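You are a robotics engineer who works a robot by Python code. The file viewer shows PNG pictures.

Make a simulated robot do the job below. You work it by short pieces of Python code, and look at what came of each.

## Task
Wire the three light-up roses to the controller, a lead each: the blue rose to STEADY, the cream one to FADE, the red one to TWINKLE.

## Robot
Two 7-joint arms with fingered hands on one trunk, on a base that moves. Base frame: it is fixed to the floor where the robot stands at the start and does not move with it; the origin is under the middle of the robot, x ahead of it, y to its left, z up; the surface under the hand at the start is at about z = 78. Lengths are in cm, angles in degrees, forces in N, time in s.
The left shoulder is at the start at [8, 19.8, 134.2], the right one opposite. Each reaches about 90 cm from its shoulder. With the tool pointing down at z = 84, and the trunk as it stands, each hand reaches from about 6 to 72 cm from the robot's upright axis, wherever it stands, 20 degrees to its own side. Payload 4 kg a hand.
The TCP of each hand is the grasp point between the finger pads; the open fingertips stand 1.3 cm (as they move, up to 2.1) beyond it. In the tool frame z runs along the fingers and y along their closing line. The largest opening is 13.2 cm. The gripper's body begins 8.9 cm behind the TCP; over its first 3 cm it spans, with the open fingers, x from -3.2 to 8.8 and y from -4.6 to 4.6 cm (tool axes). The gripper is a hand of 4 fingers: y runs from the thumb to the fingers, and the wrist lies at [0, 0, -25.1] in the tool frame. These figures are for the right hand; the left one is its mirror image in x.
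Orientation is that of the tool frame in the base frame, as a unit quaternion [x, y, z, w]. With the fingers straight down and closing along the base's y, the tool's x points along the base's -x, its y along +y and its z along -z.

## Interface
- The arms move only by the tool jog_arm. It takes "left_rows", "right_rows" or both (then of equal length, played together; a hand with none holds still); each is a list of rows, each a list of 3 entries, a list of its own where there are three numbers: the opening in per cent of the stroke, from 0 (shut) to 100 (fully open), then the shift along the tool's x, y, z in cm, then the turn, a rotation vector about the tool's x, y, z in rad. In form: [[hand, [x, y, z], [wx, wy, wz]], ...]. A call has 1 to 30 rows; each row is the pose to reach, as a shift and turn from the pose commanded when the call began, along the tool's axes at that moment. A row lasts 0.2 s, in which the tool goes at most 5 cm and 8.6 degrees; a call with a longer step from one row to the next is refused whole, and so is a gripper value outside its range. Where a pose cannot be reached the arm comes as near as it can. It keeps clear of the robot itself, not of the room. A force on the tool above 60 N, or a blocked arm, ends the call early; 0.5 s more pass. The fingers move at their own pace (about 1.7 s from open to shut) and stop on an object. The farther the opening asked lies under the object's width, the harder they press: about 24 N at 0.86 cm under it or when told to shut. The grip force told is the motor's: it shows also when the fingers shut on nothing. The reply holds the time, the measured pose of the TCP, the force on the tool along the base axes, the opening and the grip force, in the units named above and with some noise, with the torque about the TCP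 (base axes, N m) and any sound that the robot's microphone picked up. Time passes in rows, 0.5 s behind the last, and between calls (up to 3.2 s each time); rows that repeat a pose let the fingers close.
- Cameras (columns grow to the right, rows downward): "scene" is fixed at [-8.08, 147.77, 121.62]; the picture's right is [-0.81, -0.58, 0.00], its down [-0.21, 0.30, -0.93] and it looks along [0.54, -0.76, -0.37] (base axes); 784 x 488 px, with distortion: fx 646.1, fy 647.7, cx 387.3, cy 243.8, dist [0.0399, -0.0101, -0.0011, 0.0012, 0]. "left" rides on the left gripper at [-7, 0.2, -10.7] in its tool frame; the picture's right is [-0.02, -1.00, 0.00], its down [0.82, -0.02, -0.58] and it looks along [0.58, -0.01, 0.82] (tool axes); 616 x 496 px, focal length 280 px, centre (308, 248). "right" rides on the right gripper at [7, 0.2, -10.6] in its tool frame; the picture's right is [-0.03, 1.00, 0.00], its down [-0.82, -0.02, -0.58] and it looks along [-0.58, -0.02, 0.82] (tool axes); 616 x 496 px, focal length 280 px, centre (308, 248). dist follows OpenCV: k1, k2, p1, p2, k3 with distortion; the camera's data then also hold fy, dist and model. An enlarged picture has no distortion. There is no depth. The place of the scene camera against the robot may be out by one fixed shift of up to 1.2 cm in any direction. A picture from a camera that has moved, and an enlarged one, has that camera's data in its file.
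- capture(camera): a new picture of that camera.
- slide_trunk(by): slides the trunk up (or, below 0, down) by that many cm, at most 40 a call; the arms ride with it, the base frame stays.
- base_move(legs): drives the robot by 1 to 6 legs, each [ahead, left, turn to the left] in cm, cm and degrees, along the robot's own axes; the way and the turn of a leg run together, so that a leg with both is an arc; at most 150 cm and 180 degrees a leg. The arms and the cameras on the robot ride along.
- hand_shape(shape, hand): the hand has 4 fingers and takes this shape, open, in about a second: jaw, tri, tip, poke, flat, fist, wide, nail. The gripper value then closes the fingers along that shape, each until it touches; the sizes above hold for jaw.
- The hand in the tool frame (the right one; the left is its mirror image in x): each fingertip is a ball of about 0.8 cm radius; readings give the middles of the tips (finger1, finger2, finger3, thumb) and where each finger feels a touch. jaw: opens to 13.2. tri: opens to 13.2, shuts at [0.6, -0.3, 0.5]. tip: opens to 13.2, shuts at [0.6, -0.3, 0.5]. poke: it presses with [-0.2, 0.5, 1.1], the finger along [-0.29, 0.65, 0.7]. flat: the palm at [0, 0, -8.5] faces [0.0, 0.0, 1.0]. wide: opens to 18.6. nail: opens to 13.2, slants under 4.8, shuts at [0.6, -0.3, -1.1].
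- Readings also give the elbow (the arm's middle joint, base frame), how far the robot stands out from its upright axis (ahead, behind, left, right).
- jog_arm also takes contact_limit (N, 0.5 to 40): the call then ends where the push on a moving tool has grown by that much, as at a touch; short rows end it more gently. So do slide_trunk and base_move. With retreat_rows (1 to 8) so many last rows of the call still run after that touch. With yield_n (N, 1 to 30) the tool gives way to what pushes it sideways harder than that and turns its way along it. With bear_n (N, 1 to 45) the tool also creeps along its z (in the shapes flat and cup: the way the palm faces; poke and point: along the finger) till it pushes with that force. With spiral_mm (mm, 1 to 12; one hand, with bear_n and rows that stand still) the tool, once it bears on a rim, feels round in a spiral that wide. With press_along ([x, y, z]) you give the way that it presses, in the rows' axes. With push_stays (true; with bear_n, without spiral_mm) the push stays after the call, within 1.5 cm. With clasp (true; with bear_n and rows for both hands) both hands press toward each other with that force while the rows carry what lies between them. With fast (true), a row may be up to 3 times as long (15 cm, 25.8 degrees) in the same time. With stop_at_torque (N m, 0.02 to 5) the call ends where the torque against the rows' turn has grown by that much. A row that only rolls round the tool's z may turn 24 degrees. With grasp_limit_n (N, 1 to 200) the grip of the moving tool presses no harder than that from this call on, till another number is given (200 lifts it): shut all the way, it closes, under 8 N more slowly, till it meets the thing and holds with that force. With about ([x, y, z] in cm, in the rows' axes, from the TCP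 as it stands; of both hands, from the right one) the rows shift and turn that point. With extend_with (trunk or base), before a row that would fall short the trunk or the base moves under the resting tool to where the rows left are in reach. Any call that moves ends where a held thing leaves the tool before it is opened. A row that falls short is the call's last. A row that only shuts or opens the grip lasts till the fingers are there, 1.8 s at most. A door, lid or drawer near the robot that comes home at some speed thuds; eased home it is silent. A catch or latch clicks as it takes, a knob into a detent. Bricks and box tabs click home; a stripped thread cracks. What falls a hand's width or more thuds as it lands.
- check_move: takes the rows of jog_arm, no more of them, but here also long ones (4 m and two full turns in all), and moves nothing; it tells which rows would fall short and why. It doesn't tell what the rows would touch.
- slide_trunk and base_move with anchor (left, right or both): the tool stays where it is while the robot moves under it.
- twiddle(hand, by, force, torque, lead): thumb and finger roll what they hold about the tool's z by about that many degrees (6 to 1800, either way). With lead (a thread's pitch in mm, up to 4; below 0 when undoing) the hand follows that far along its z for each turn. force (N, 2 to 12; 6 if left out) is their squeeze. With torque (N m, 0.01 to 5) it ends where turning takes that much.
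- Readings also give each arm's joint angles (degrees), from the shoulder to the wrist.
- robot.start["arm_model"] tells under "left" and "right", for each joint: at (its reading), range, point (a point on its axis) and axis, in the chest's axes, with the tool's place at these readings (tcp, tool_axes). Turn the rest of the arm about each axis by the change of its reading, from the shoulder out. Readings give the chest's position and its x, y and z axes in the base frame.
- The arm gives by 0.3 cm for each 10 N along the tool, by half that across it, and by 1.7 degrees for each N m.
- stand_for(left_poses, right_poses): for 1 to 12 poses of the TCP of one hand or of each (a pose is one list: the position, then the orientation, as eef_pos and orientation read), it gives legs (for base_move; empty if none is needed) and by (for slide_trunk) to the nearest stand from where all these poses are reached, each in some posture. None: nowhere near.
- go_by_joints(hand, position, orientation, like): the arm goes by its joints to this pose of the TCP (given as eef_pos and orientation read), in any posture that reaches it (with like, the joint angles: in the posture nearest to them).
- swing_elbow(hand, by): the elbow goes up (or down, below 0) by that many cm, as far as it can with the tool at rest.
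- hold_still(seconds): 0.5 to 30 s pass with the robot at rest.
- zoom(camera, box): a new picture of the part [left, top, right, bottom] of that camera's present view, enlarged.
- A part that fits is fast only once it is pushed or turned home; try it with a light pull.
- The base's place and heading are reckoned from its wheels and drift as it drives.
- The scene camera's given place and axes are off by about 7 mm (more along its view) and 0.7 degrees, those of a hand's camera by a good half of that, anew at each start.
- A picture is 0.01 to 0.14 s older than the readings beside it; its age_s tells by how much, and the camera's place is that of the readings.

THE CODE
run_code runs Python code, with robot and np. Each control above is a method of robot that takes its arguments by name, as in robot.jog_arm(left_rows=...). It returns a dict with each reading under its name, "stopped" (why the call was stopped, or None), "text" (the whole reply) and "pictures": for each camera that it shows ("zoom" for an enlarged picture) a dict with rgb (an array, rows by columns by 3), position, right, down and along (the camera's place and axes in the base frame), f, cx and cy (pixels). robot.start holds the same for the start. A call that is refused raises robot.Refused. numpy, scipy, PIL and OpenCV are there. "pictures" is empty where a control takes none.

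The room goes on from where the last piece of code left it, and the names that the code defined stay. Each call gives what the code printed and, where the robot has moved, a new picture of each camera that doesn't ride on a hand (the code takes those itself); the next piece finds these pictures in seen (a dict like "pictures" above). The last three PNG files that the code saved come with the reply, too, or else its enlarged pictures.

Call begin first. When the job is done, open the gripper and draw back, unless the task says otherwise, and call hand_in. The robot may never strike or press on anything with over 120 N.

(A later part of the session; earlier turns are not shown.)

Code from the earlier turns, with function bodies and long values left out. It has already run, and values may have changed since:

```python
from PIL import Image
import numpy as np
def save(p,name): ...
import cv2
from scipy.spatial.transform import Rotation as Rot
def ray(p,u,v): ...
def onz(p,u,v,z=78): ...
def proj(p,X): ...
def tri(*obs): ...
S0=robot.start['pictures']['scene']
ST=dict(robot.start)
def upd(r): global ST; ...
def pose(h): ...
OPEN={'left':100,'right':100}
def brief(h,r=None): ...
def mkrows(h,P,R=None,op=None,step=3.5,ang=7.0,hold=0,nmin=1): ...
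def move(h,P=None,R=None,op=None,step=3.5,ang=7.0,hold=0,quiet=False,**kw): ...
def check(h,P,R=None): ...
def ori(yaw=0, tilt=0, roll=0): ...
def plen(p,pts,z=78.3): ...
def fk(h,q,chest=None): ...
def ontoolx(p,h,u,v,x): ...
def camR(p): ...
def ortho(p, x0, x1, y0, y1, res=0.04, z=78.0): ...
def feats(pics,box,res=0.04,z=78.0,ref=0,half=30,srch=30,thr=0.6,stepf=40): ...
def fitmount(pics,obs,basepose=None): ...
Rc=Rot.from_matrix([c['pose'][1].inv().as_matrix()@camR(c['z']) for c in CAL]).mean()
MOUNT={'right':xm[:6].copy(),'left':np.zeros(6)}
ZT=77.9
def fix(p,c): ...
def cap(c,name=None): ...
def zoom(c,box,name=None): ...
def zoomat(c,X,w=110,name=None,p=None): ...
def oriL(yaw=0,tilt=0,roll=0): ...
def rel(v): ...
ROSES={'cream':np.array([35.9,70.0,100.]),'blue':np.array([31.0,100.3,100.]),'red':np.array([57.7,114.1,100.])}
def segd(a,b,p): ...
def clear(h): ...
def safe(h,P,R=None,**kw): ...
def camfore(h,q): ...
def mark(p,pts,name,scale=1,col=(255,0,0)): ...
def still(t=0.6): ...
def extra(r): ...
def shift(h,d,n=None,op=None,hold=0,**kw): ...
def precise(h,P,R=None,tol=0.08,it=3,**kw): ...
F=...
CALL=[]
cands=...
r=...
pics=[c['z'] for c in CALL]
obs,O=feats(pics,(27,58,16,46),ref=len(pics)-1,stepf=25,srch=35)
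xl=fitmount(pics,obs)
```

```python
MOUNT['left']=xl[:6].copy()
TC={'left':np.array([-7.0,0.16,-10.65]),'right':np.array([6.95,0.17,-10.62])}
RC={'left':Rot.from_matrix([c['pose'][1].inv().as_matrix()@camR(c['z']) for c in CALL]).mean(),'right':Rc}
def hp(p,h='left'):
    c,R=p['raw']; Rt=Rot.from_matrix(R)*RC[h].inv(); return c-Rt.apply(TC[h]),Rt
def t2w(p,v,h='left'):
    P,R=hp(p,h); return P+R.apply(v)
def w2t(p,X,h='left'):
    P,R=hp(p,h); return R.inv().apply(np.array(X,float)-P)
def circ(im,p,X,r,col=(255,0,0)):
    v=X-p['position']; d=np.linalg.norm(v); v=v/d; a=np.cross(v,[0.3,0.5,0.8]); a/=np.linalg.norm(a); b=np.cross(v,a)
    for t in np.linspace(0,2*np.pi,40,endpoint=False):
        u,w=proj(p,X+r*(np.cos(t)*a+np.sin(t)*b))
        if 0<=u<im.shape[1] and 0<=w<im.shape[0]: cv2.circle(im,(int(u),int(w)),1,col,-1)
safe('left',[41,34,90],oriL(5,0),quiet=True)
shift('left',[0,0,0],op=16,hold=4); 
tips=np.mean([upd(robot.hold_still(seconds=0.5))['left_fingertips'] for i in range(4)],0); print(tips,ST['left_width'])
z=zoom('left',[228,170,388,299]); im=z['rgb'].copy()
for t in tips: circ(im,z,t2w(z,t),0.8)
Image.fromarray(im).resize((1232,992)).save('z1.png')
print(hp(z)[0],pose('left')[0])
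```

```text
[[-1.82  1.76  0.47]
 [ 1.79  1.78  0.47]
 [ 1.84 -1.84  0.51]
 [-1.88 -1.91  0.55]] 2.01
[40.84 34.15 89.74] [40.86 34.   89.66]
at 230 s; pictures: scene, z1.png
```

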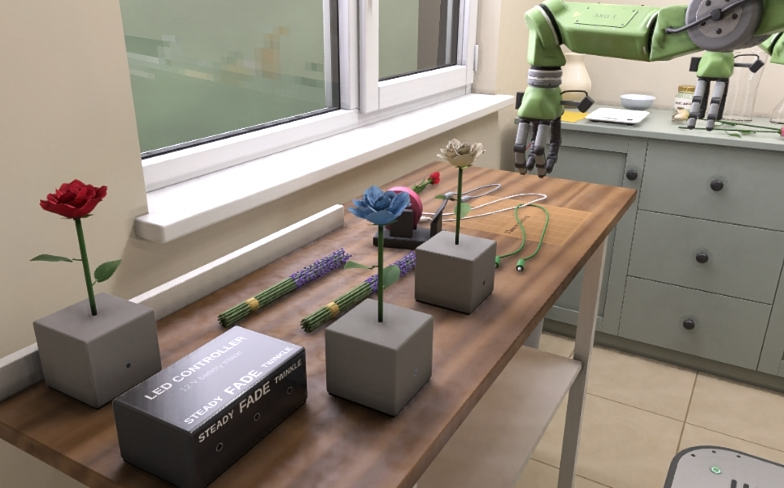

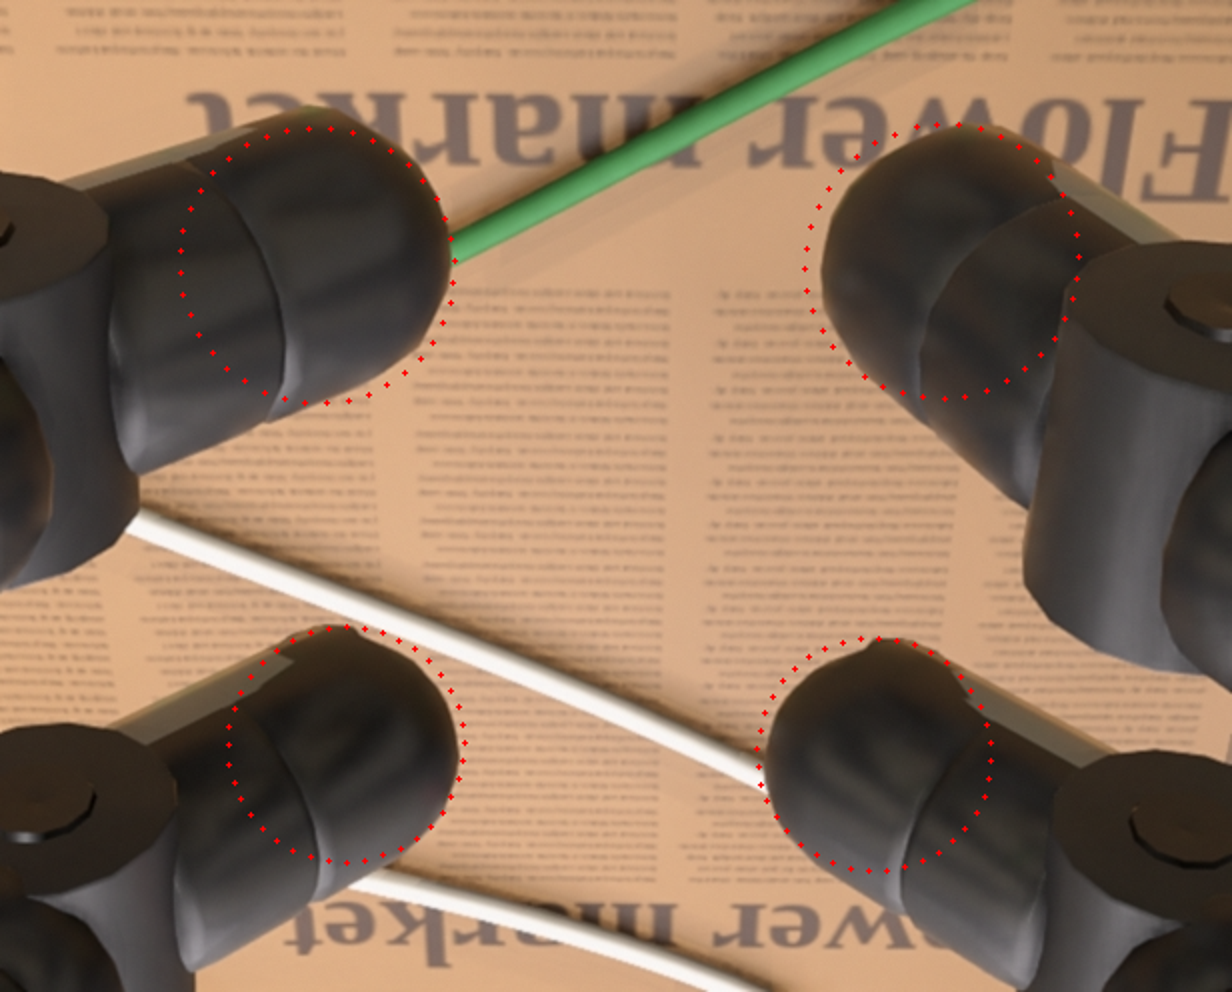

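```python
FP=np.array([1.8,0,0.5])   # front pair's pinch point, left tool frame
def servo(Pt,R,pt=FP,tol=0.06,it=4,**kw):
    # bring tool point pt to Pt, judged by the camera's pose
    for i in range(it):
        c=cap('left'); P0,R0=hp(c); e=np.array(Pt,float)-R.apply(pt)-P0; ea=np.degrees((R0.inv()*R).magnitude())
        ep=np.array(Pt,float)-P0-R0.apply(pt)
        if np.linalg.norm(ep)<tol and ea<0.6: break
        d=R0.inv().apply(e); w=(R0.inv()*R).as_rotvec()
        if ea<0.4: w=w*0; d=R0.inv().apply(ep)
        n=max(1,int(np.ceil(np.linalg.norm(d)/2.0)),int(np.ceil(ea/6)))
        rows=[[OPEN['left'],list(map(float,d*k/n)),list(map(float,w*k/n))] for k in range(1,n+1)]
        r=upd(robot.jog_arm(left_rows=rows+[rows[-1]],**kw))
        if r['stopped']: print('STOP',r['stopped']); break
    c=cap('left'); P0,R0=hp(c); print('servo err',np.array(Pt,float)-P0-R0.apply(pt),'ang %.1f'%np.degrees((R0.inv()*R).magnitude()),'F',ST['left_wrist_force'])
    return c
def hover(xy,yaw,h=5,op=20):
    R=oriL(yaw,0); P=np.array([xy[0],xy[1],ZT+0.8+h])-R.apply(FP)
    ok=safe('left',P,R,op=op,quiet=True,hold=2); clear('left')
    c=cap('left'); return c,zoomat('left',[xy[0],xy[1],78.5],110,'z1.png',c)
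safe('left',[35,46,88],oriL(60,0),quiet=True)
c,z=hover([33.2,55.0],110); save(c,'l.png')
```

```text
left clear(arm,hand) {'cream': (10.4, 9.9), 'blue': (35.0, 35.9), 'red': (57.1, 58.4)} elbow [  4.3   47.61 115.77]
at 235 s; pictures: scene, z1.png, l.png
```

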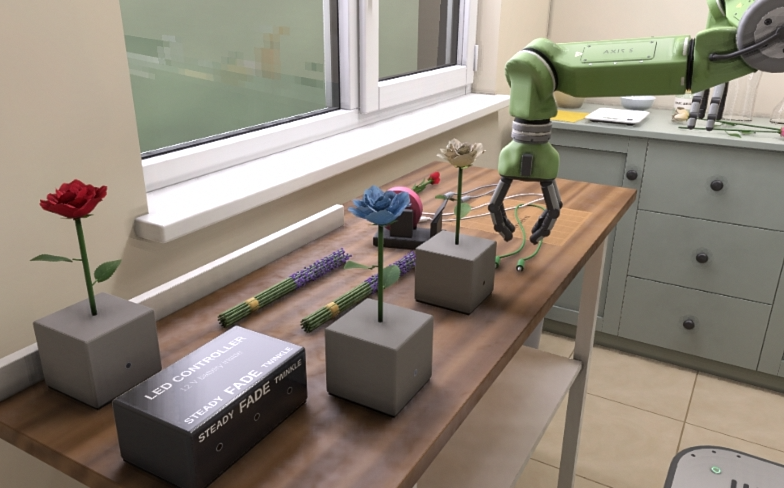

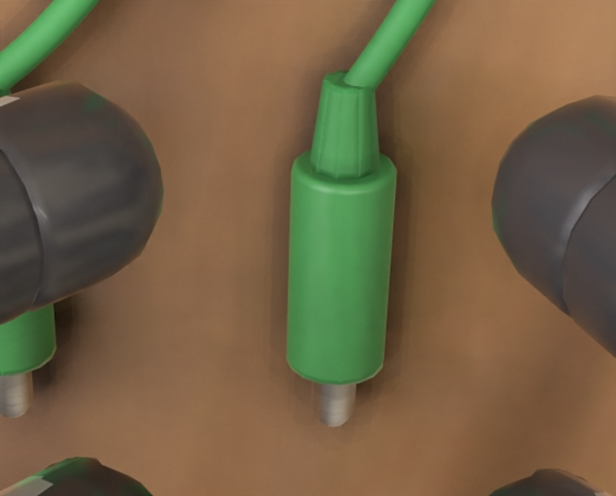

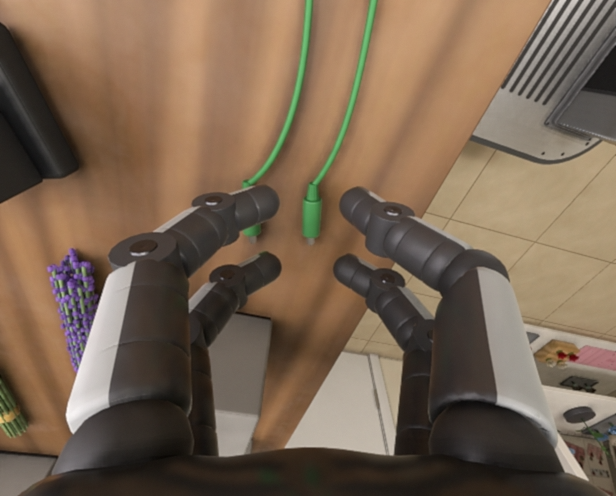

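```python
def wire(p,S,a,name=None,scale=2,im=None,col=(255,0,0)):
    # S shoulder centre, a axis toward the pin
    if im is None: im=cv2.resize(np.asarray(p['rgb']).astype('uint8'),None,fx=scale,fy=scale,interpolation=cv2.INTER_CUBIC)
    a=np.array(a,float)/np.linalg.norm(a); e1=np.cross(a,[0,0,1.]); e1/=np.linalg.norm(e1); e2=np.cross(a,e1)
    for s,r in [(-3.7,0.27),(-2.7,0.61),(0,0.61),(0.65,0.25),(0.87,0.02)]:
        for t in np.linspace(0,2*np.pi,24,endpoint=False):
            u,v=proj(p,S+s*a+r*(np.cos(t)*e1+np.sin(t)*e2))*scale
            if abs(u)<5000 and abs(v)<5000: cv2.circle(im,(int(u),int(v)),1,col,-1)
    if name: Image.fromarray(im).save(name)
    return im
def plug_on_table(z,rear,front,zc=ZT+0.61):
    A=onz(z,*rear,zc); B=onz(z,*front,zc); a=(B-A)/np.linalg.norm(B-A); S=(A+B)/2+a*1.35
    yaw=np.degrees(np.arctan2(a[1],a[0])); print('shoulder',S,'len %.2f yaw %.1f'%(np.linalg.norm(B-A),yaw)); return S,a,yaw
S,a,yaw=plug_on_table(z,(344,168),(335.5,359))
wire(z,S,a,'z1.png');
```

```text
shoulder [32.29 56.39 78.51] len 2.63 yaw 109.7
at 235 s; pictures: z1.png
```

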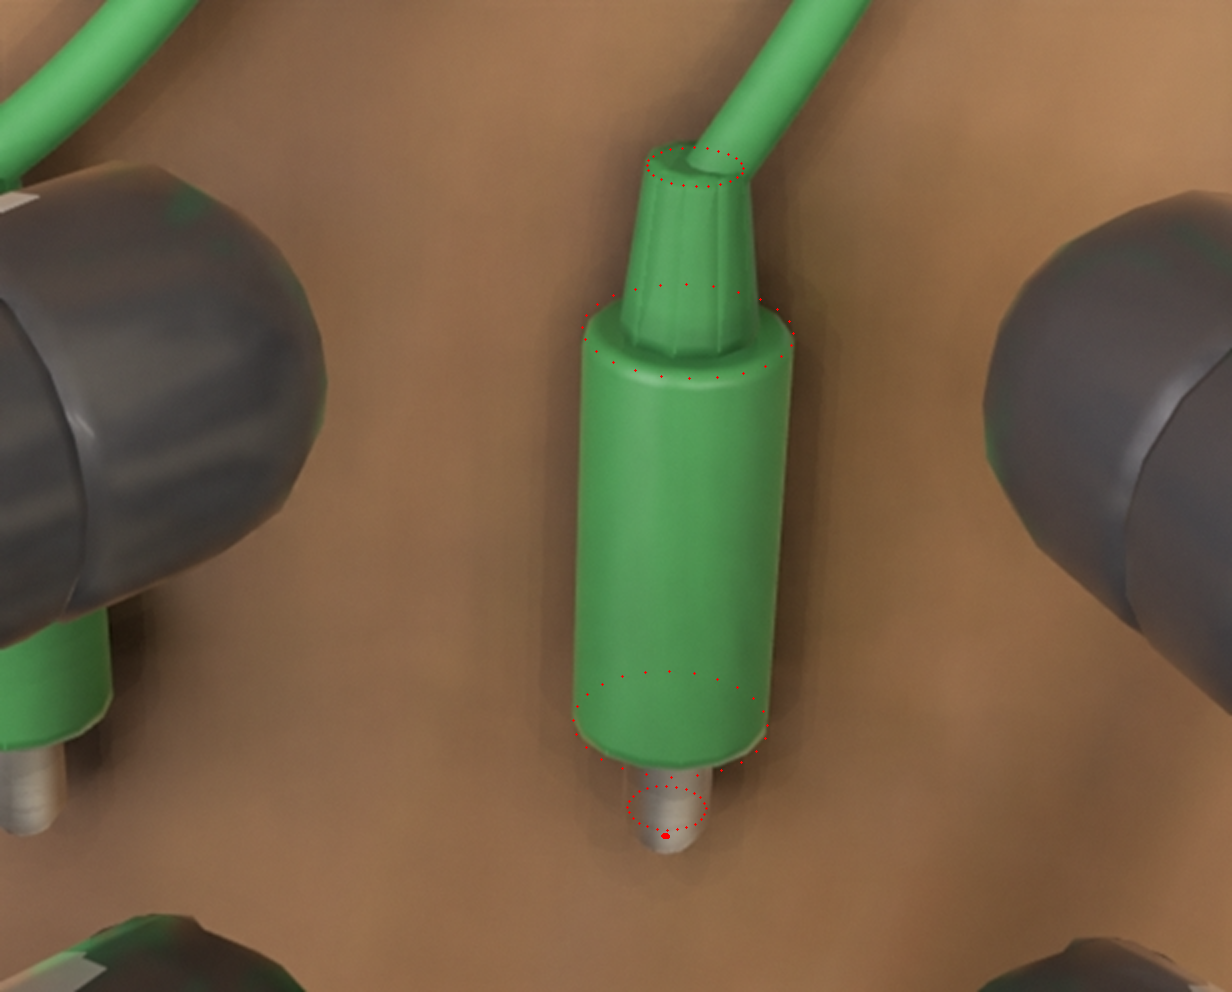

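```python
def lookin(name='z1.png'): return zoom('left',[238,190,378,330],name)
def descend(S,a,yaw,back=1.5):
    G=S-back*a; R=oriL(yaw,0)
    servo([G[0],G[1],ZT+0.8+1.6],R,tol=0.1,it=2)
    c=servo([G[0],G[1],ZT+0.8+0.35],R,tol=0.08,it=3,contact_limit=4)
    F0=still()
    for i in range(6):
        shift('left',[0,0,-0.12],n=1); F=still(0.5); c=cap('left'); zt=t2w(c,FP)[2]-0.8
        print('  tip bottom %.2f F'%zt,F-F0)
        if F[2]-F0[2]>2.5 or zt<ZT-0.02: break
    print('at',t2w(c,FP),'want',G)
descend(S,a,yaw)
z=lookin('z0.png')
```

```text
servo err [-0.03 -0.04 -0.01] ang 0.4 F [0.0, 0.0, 0.2]
servo err [0.01 0.07 0.03] ang 0.2 F [-0.3, -0.4, 1.1]
  tip bottom 78.23 F [-0.3 -0.2  0.8]
  tip bottom 78.19 F [-0.3 -1.5  3.4]
at [32.89 54.87 78.99] want [32.8  54.97 78.51]
at 240 s; pictures: scene, z0.png
```

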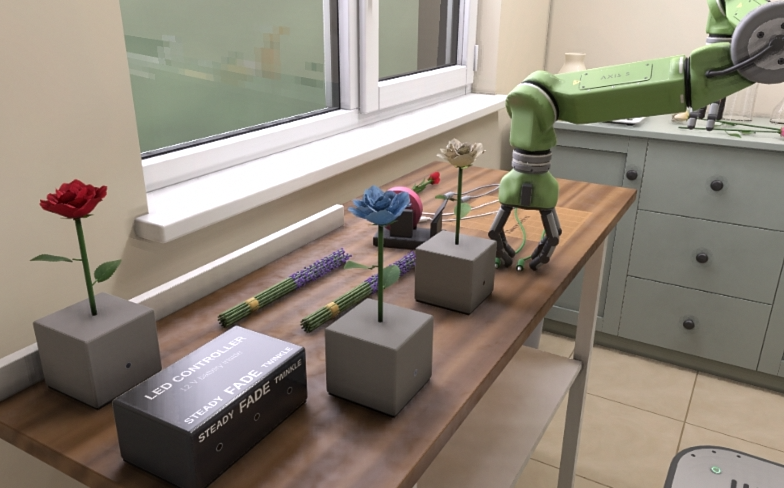

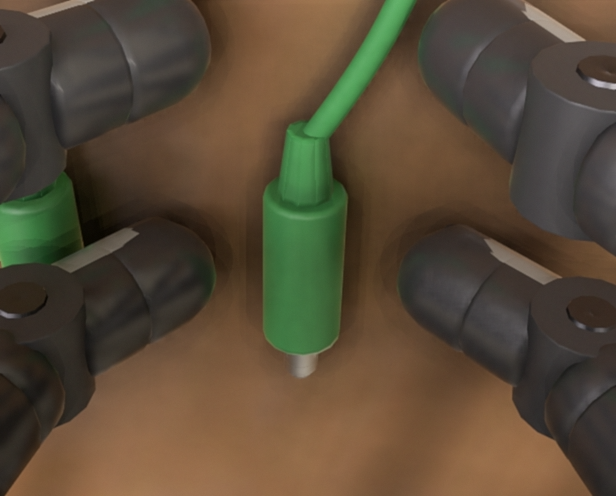

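```python
r=upd(robot.hold_still(seconds=0.8)); extra(r); print(ST['left_fingertips'],ST['left_ft_torque'],pose('left')[0])
zoom('left',[200,130,416,304],'z1.png'); zoom('scene',[470,215,570,280],'z2.png');
```

```text
['t: 240.8', 'left_mean force: [-0.13, -0.97, 2.88]', 'left_touch: [-, -, [2.13, -1.99, 1.5], -]', 'stops so far: 4']
[[-1.79, 2.2, 0.42], [1.79, 2.06, 0.51], [1.84, -2.03, 0.51], [-1.88, -2.06, 0.58]] [0.0, -0.08, -0.03] [33.53 53.14 79.53]
at 241 s; pictures: scene, z1.png, z2.png
```

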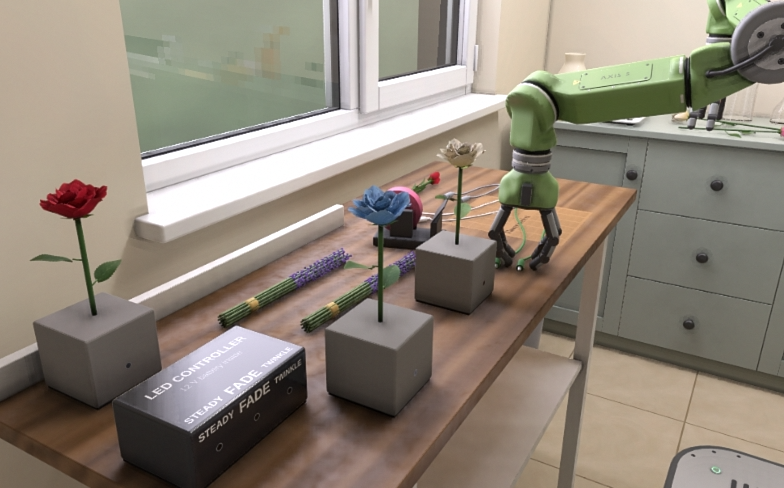

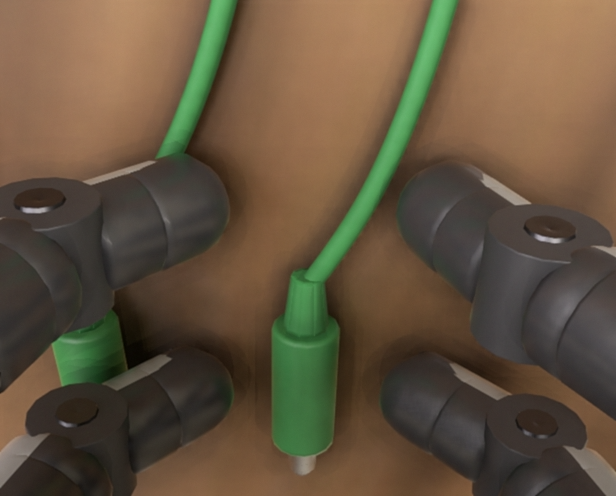

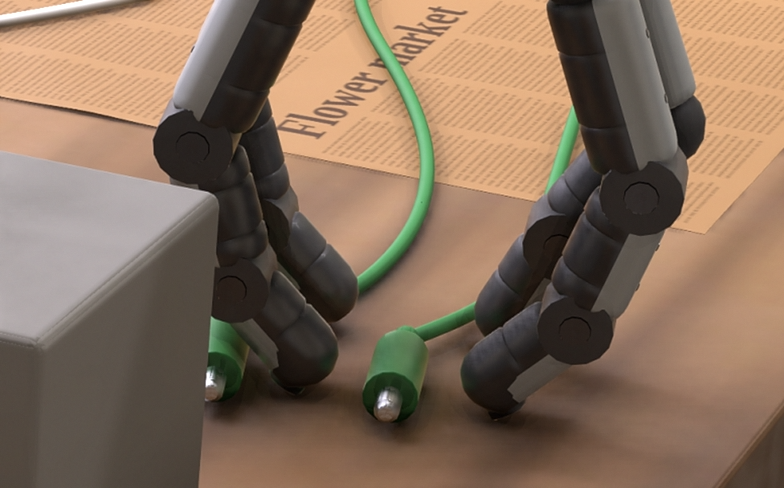

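```python
r=shift('left',[0,0,0],op=0,hold=5); extra(r); print(ST['left_width'],ST['left_gripper_force'],ST['left_fingertips'])
zoom('scene',[470,215,570,280],'z0.png')
shift('left',[0,0,3],n=5); r=upd(robot.hold_still(seconds=0.8)); extra(r); print(ST['left_width'],ST['left_gripper_force'],ST['left_fingertips'])
z=lookin('z1.png'); zs=zoom('scene',[470,205,570,270],'z2.png');
```

```text
['t: 242.7', 'left_mean force: [0.0, 0.07, 4.31]', 'left_touch: [-, [1.71, 0.5, 0.88], [2.04, -0.48, 0.95], -]', "left joints allow a turn about the tool's z of: [210.0, -140.0]", 'stops so far: 4']
0.01 18.0 [[-1.79, 0.47, 0.55], [1.81, 0.75, 0.43], [1.74, -0.76, 0.4], [-1.89, -0.27, 0.51]]
['t: 245.3', 'left_mean force: [-0.21, 0.29, -0.18]', 'stops so far: 4']
0.01 17.2 [[-1.81, 0.59, 0.59], [1.83, 0.37, 0.3], [1.81, -0.49, 0.27], [-1.92, -0.15, 0.54]]
at 245 s; pictures: scene, z0.png, z1.png, z2.png
```

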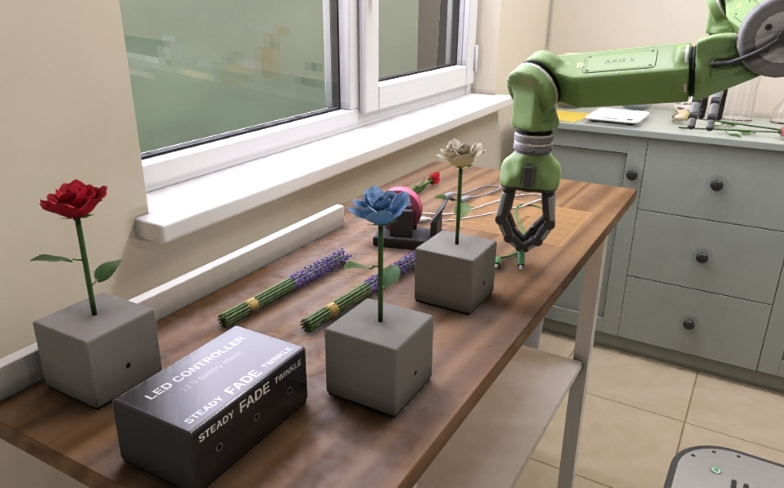

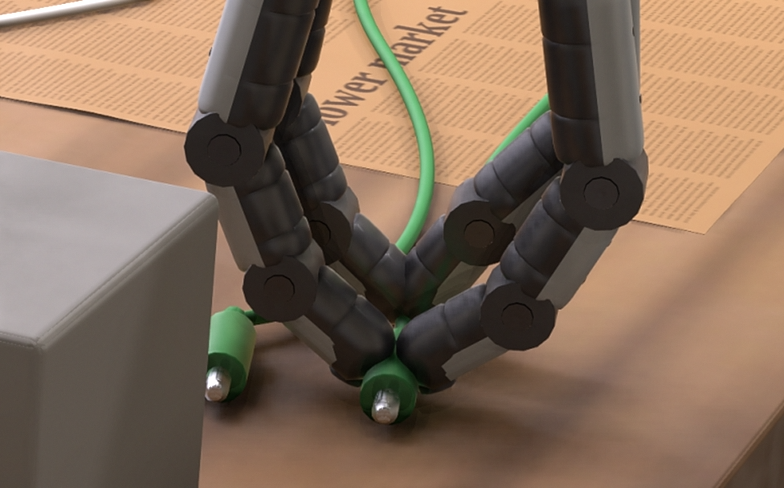

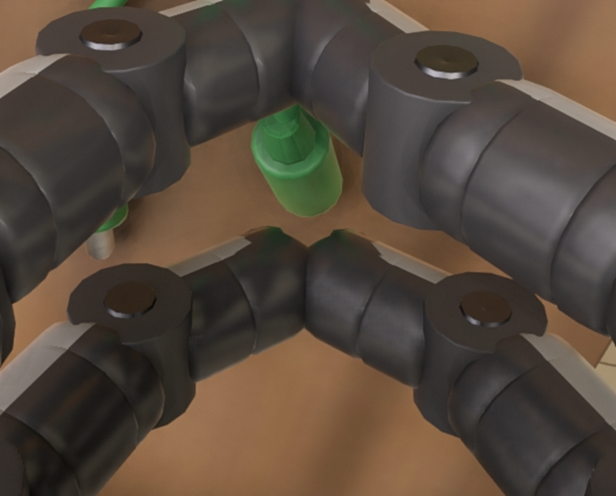

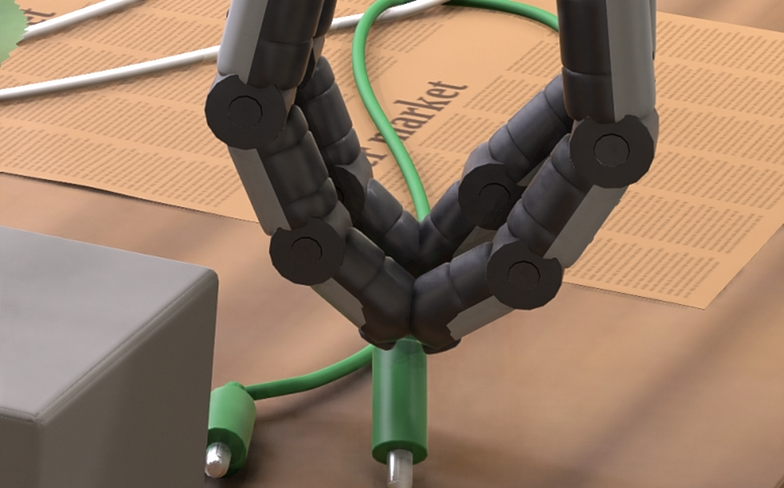

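```python
shift('left',np.array([0,0,-2.4])-a*0.6,n=6,contact_limit=4)
shift('left',[0,0,0],op=20,hold=3)
shift('left',[0,0,4],n=3)
upd(robot.hand_shape(shape='nail',hand='left')); OPEN['left']=100
shift('left',[0,0,0],op=18,hold=3); print(ST['left_width'],ST['left_fingertips'])
FP=np.array([1.8,0,-1.1])
c=cap('left','l.png'); z=zoomat('left',S-1.3*a,110,'z1.png',c); zoom('scene',[470,195,590,275],'z2.png');
```

```text
STOP stopped in row 6 (left hand): the force on the tool changed by as much as was asked; the commanded pose now lies on the row's line, as far along as the tool got
2.3 [[-1.8, 1.94, -1.17], [1.75, 1.96, -1.11], [1.77, -2.02, -1.13], [-1.98, -2.03, -1.07]]
at 254 s; pictures: scene, l.png, z1.png, z2.png
```

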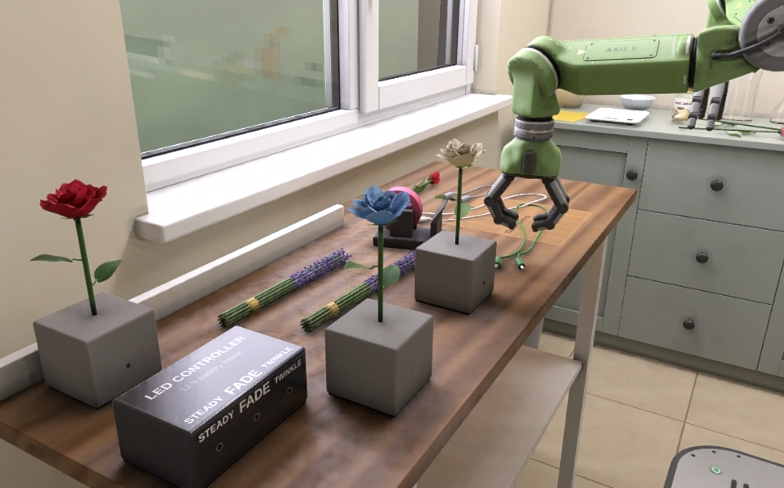

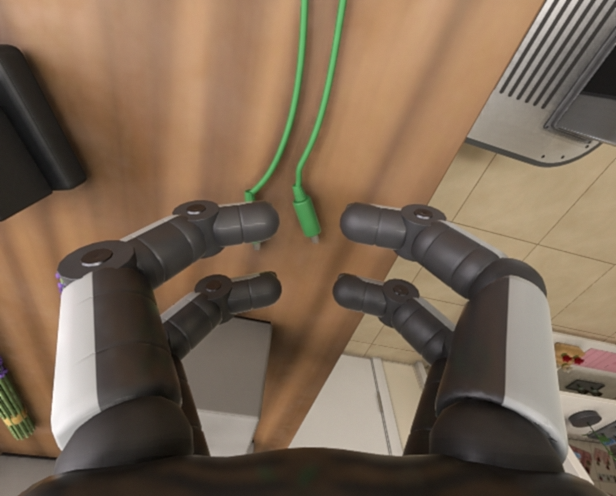

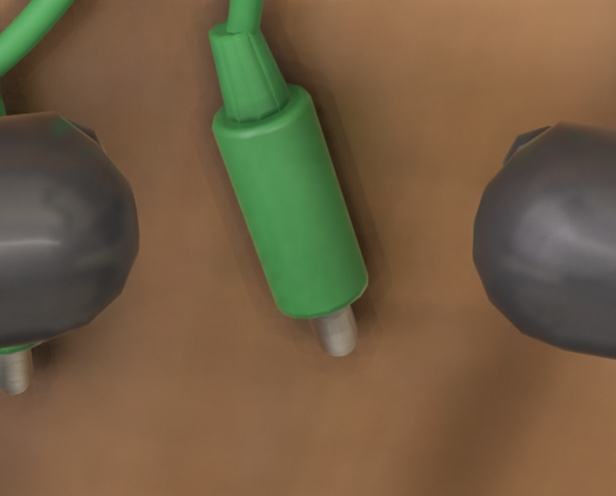

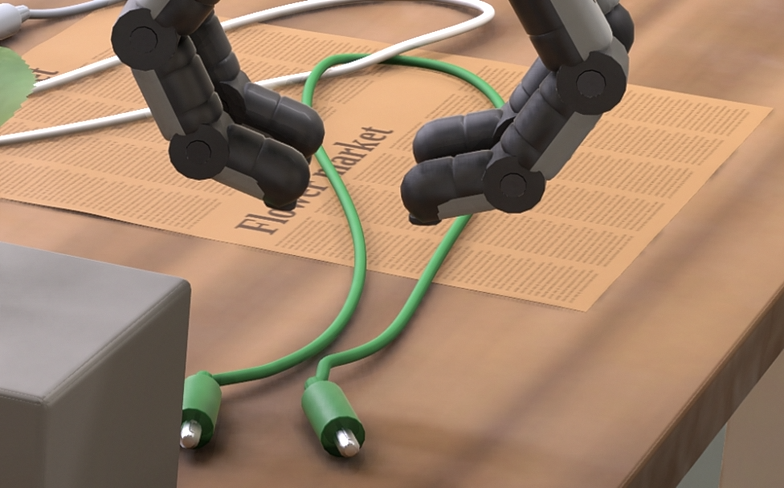

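```python
S,a,yaw=plug_on_table(z,(260,108),(324,293))
upd(robot.hand_shape(shape='tip',hand='left')); OPEN['left']=100
shift('left',[0,0,0],op=17,hold=3); FP=np.array([1.8,0,0.5])
def descend(S,a,yaw,back=1.5):
    G=S-back*a; R=oriL(yaw,0)
    servo([G[0],G[1],ZT+1.05+1.6],R,pt=FP,tol=0.1,it=2)
    c=servo([G[0],G[1],ZT+1.05+0.3],R,pt=FP,tol=0.08,it=3,contact_limit=4)
    r=upd(robot.jog_arm(left_rows=[[OPEN['left'],[0,0,0],[0,0,0]]]*5,bear_n=3)); extra(r)
    c=cap('left'); print('at',t2w(c,FP),'want',G,'tool z',hp(c)[1].apply([0,0,1]))
def pinch(f=5,bear=3):
    r=upd(robot.jog_arm(left_rows=[[0,[0,0,0],[0,0,0]]]*8,bear_n=bear,grasp_limit_n=f)); OPEN['left']=0; extra(r)
    print(r['stopped'],ST['left_width'],ST['left_gripper_force'],ST['left_fingertips'])
descend(S,a,yaw)
lookin('z0.png')
pinch(5)
z=lookin('z1.png'); zs=zoom('scene',[470,215,570,280],'z2.png');
```

```text
shoulder [32.32 55.73 78.51] len 2.69 yaw 127.9
servo err [-0.03 -0.   -0.13] ang 0.3 F [0.0, 0.8, 0.0]
servo err [ 0.   -0.07 -0.09] ang 0.3 F [0.2, -0.2, 0.6]
['t: 263.6', 'left_mean force: [0.35, -0.01, 1.56]', "left joints allow a turn about the tool's z of: [230.0, -120.0]", 'stops so far: 4']
at [33.33 54.57 79.05] want [33.24 54.55 78.51] tool z [ 0. -0. -1.]
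['t: 265.5', 'left_mean force: [0.81, 0.8, 3.7]', 'left_touch: [-, [1.93, 0.47, 0.76], [1.87, -0.46, 0.72], -]', "left joints allow a turn about the tool's z of: [230.0, -120.0]", 'stops so far: 4']
None 0.0 5.3 [[-1.8, 1.12, 0.66], [1.76, 1.03, 0.55], [1.78, -1.01, 0.55], [-1.87, -0.55, 0.56]]
at 266 s; pictures: scene, z0.png, z1.png, z2.png
```

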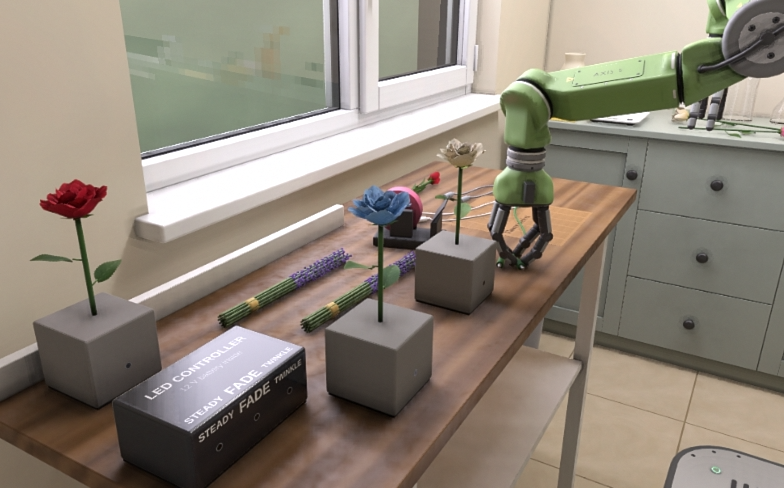

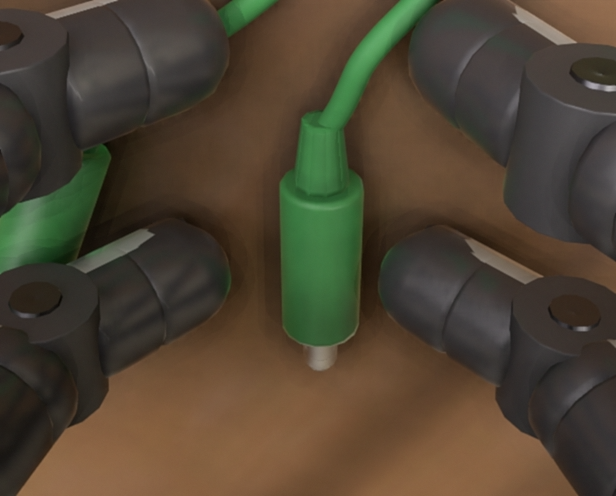

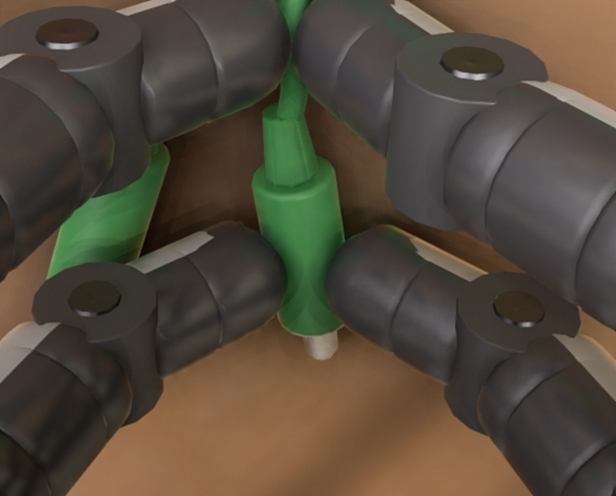

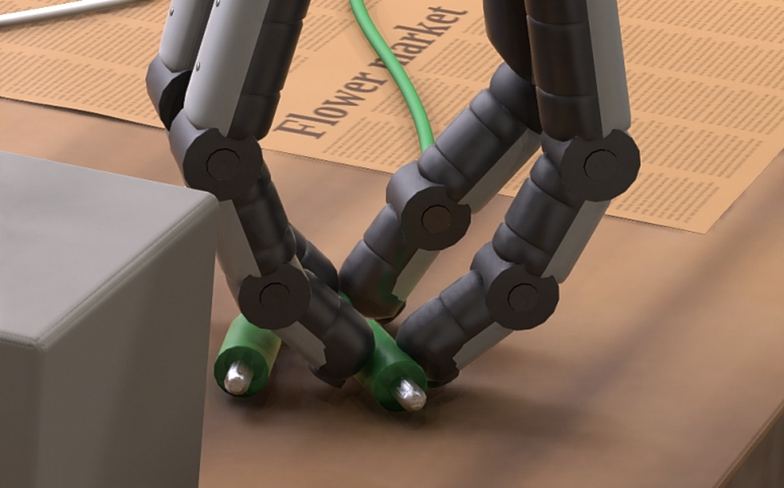

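```python
r=shift('left',[0,0,3],n=6); r=upd(robot.hold_still(seconds=1)); extra(r); print(ST['left_width'],ST['left_gripper_force'],ST['left_fingertips'])
z=lookin('z1.png'); zs=zoom('scene',[470,205,570,270],'z2.png');
```

```text
['t: 268.6', 'left_mean force: [0.07, -0.05, -0.04]', 'stops so far: 4']
0.0 4.8 [[-1.81, 1.01, 0.59], [1.85, 0.65, 0.41], [1.8, -0.61, 0.42], [-1.87, -0.55, 0.56]]
at 269 s; pictures: scene, z1.png, z2.png
```

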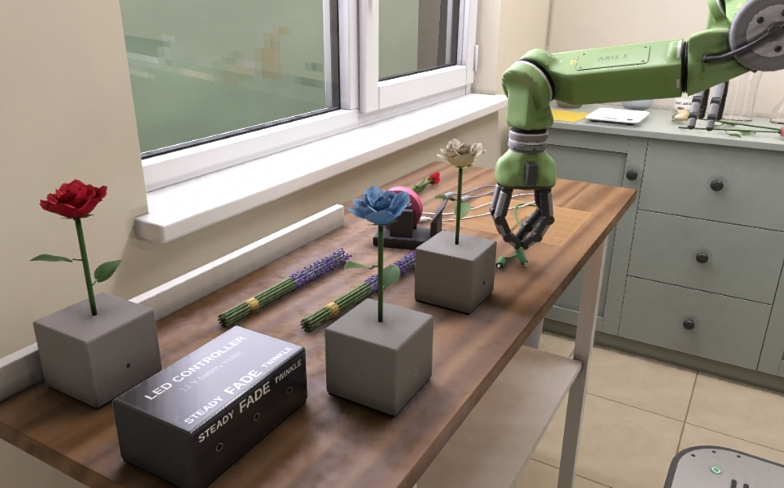

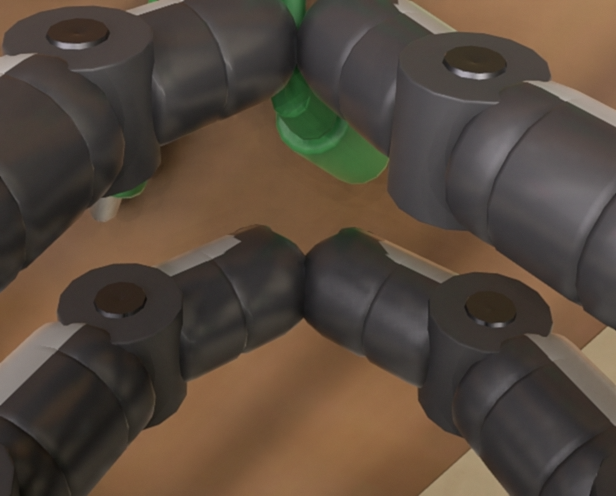

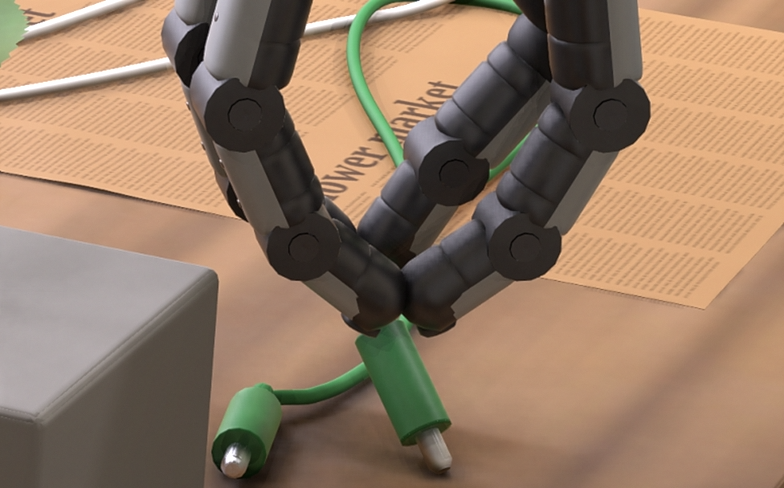

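```python
c=cap('left'); P,R=hp(c); print(P)
move('left',pose('left')[0]+[-1.5,-4,-1.2],oriL(110,0),step=1.0,quiet=True)
move('left',pose('left')[0]+[-0.3,-4,-1.0],oriL(98,0),step=1.0,quiet=True,contact_limit=4)
print(hp(cap('left'))[0])
shift('left',[0,0,0],op=20,hold=3,grasp_limit_n=200)
shift('left',[0,0,4],n=3)
upd(robot.hand_shape(shape='nail',hand='left')); OPEN['left']=100
shift('left',[0,0,0],op=18,hold=3); FP=np.array([1.8,0,-1.1])
c=cap('left','l.png'); G=t2w(c,FP); z=zoomat('left',[G[0],G[1],78.5],110,'z1.png',c); zoom('scene',[470,195,590,275],'z2.png');
```

```text
[34.39 53.21 82.51]
[32.6  45.18 80.42]
at 279 s; pictures: scene, l.png, z1.png, z2.png
```

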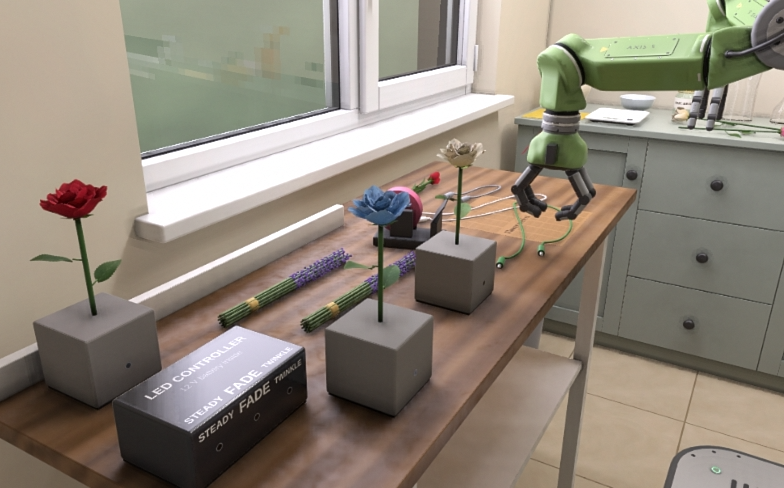

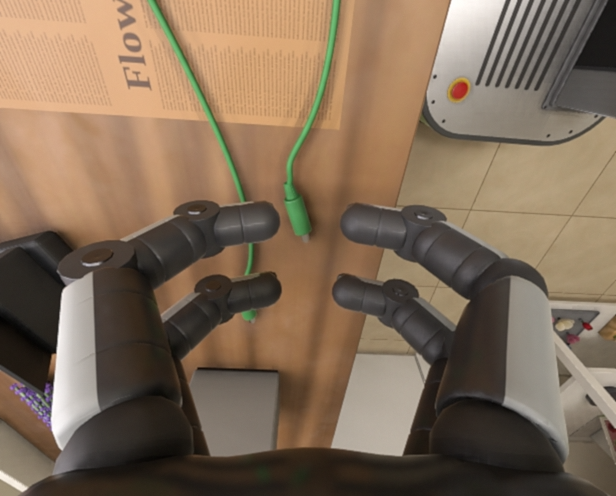

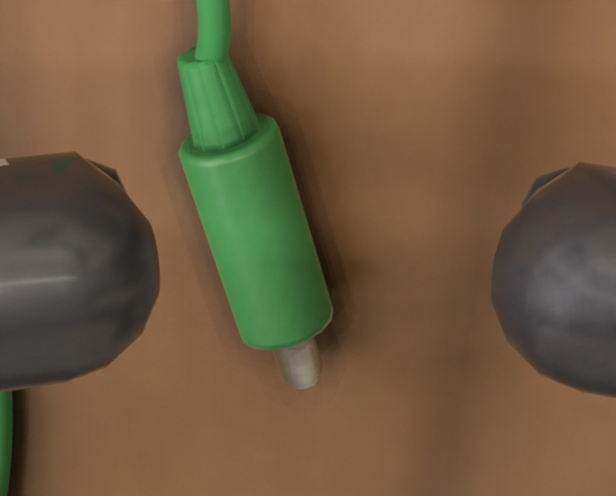

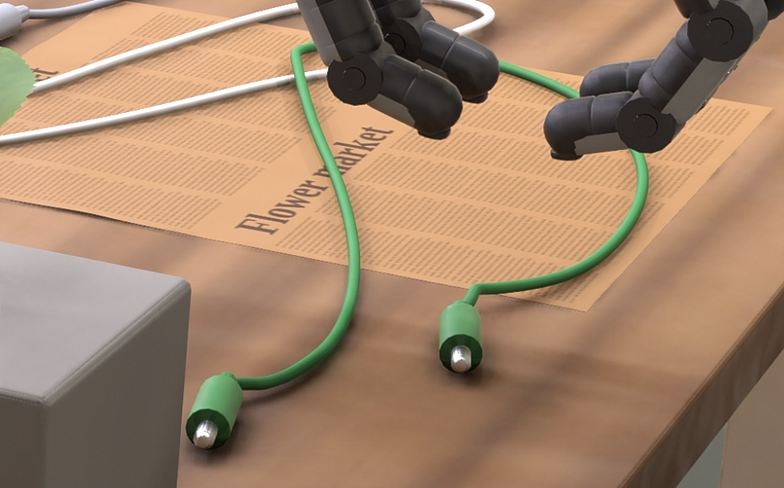

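```python
S,a,yaw=plug_on_table(z,(227,137),(288,322))
def descend(S,a,yaw,back=1.5):
    G=S-back*a; R=oriL(yaw,0)
    servo([G[0],G[1],ZT+1.0+1.6],R,pt=FP,tol=0.1,it=2)
    c=servo([G[0],G[1],ZT+1.0+0.3],R,pt=FP,tol=0.07,it=3,contact_limit=4)
    r=upd(robot.jog_arm(left_rows=[[OPEN['left'],[0,0,0],[0,0,0]]]*10,bear_n=3)); extra(r)
    c=cap('left'); print('at',t2w(c,FP),'want',G,'tool z',hp(c)[1].apply([0,0,1]))
def lookin(name='z1.png'): return zoom('left',[238,200,378,340],name)
descend(S,a,yaw)
lookin('z0.png')
pinch(5)
z=lookin('z1.png'); zs=zoomat('scene',S,90,'z2.png');
```

```text
shoulder [32.23 48.11 78.51] len 2.65 yaw 114.4
servo err [-0.    0.27  0.09] ang 0.6 F [0.4, 0.0, -0.1]
servo err [ 0.03  0.02 -0.14] ang 0.1 F [0.1, -0.2, -0.4]
['t: 285.0', 'left_mean force: [-0.02, -0.01, 1.96]', 'left_touch: [[-1.93, 1.62, -0.25], [1.78, 1.62, -0.28], [1.82, -1.67, -0.25], -]', "left joints allow a turn about the tool's z of: [230.0, -120.0]", 'stops so far: 4']
at [32.97 46.67 78.74] want [32.85 46.75 78.51] tool z [-0.  0. -1.]
['t: 287.6', 'left_mean force: [0.04, 0.17, 2.92]', 'left_touch: [[-1.76, 0.49, -0.33], [1.84, 0.59, -1.01], [1.84, -0.58, -0.97], [-1.82, -0.74, -0.25]]', "left joints allow a turn about the tool's z of: [230.0, -120.0]", 'stops so far: 4']
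None 0.25 5.4 [[-1.8, 0.46, -1.08], [1.86, 1.23, -1.19], [1.76, -1.28, -1.09], [-1.86, -0.81, -1.09]]
at 288 s; pictures: scene, z0.png, z1.png, z2.png
```

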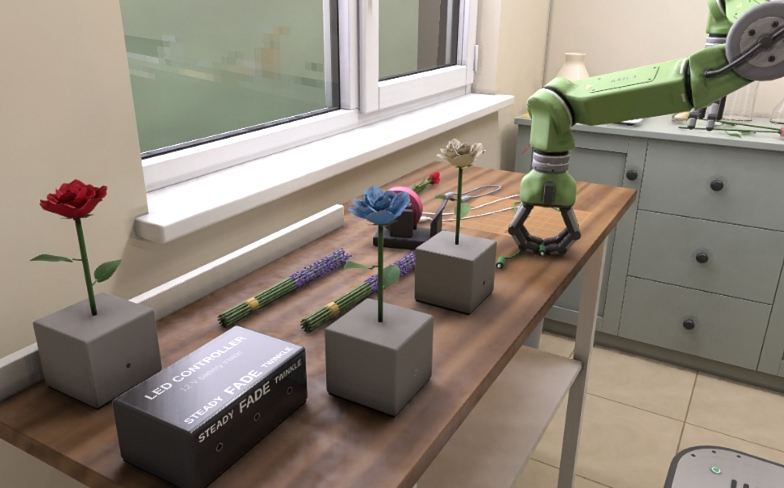

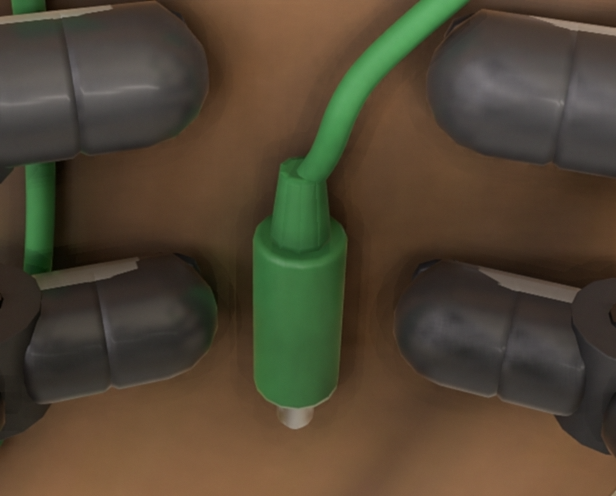

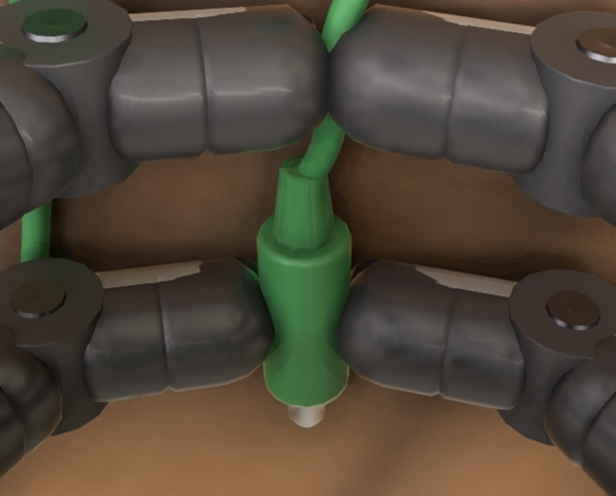

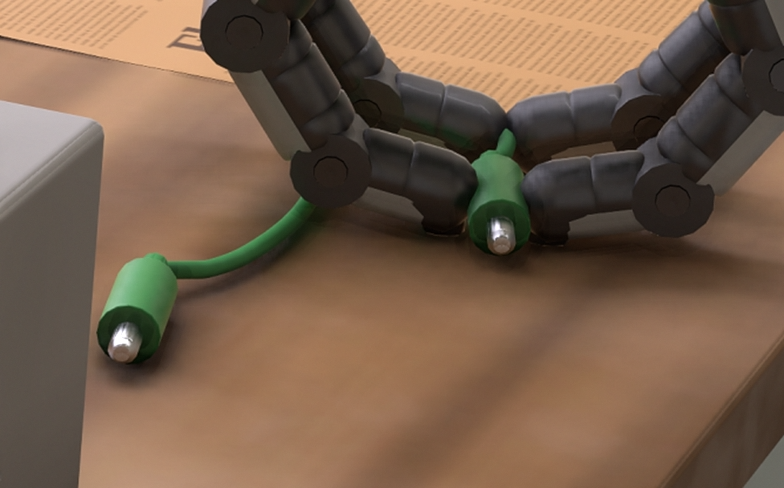

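```python
r=shift('left',[0,0,3],n=5); r=upd(robot.hold_still(seconds=1)); extra(r); print(ST['left_width'],ST['left_gripper_force'],ST['left_fingertips'])
z=lookin('z1.png'); zs=zoomat('scene',t2w(z,FP),90,'z2.png');
```

```text
['t: 293.7', 'left_mean force: [0.08, 0.3, -0.2]', 'left_touch: [-, [1.86, 0.64, -1.0], [1.91, -0.56, -0.96], -]', 'stops so far: 4']
0.26 5.0 [[-1.8, 0.46, -1.08], [1.79, 1.2, -1.05], [1.76, -1.28, -1.09], [-1.86, -0.81, -1.09]]
at 294 s; pictures: scene, z1.png, z2.png
```

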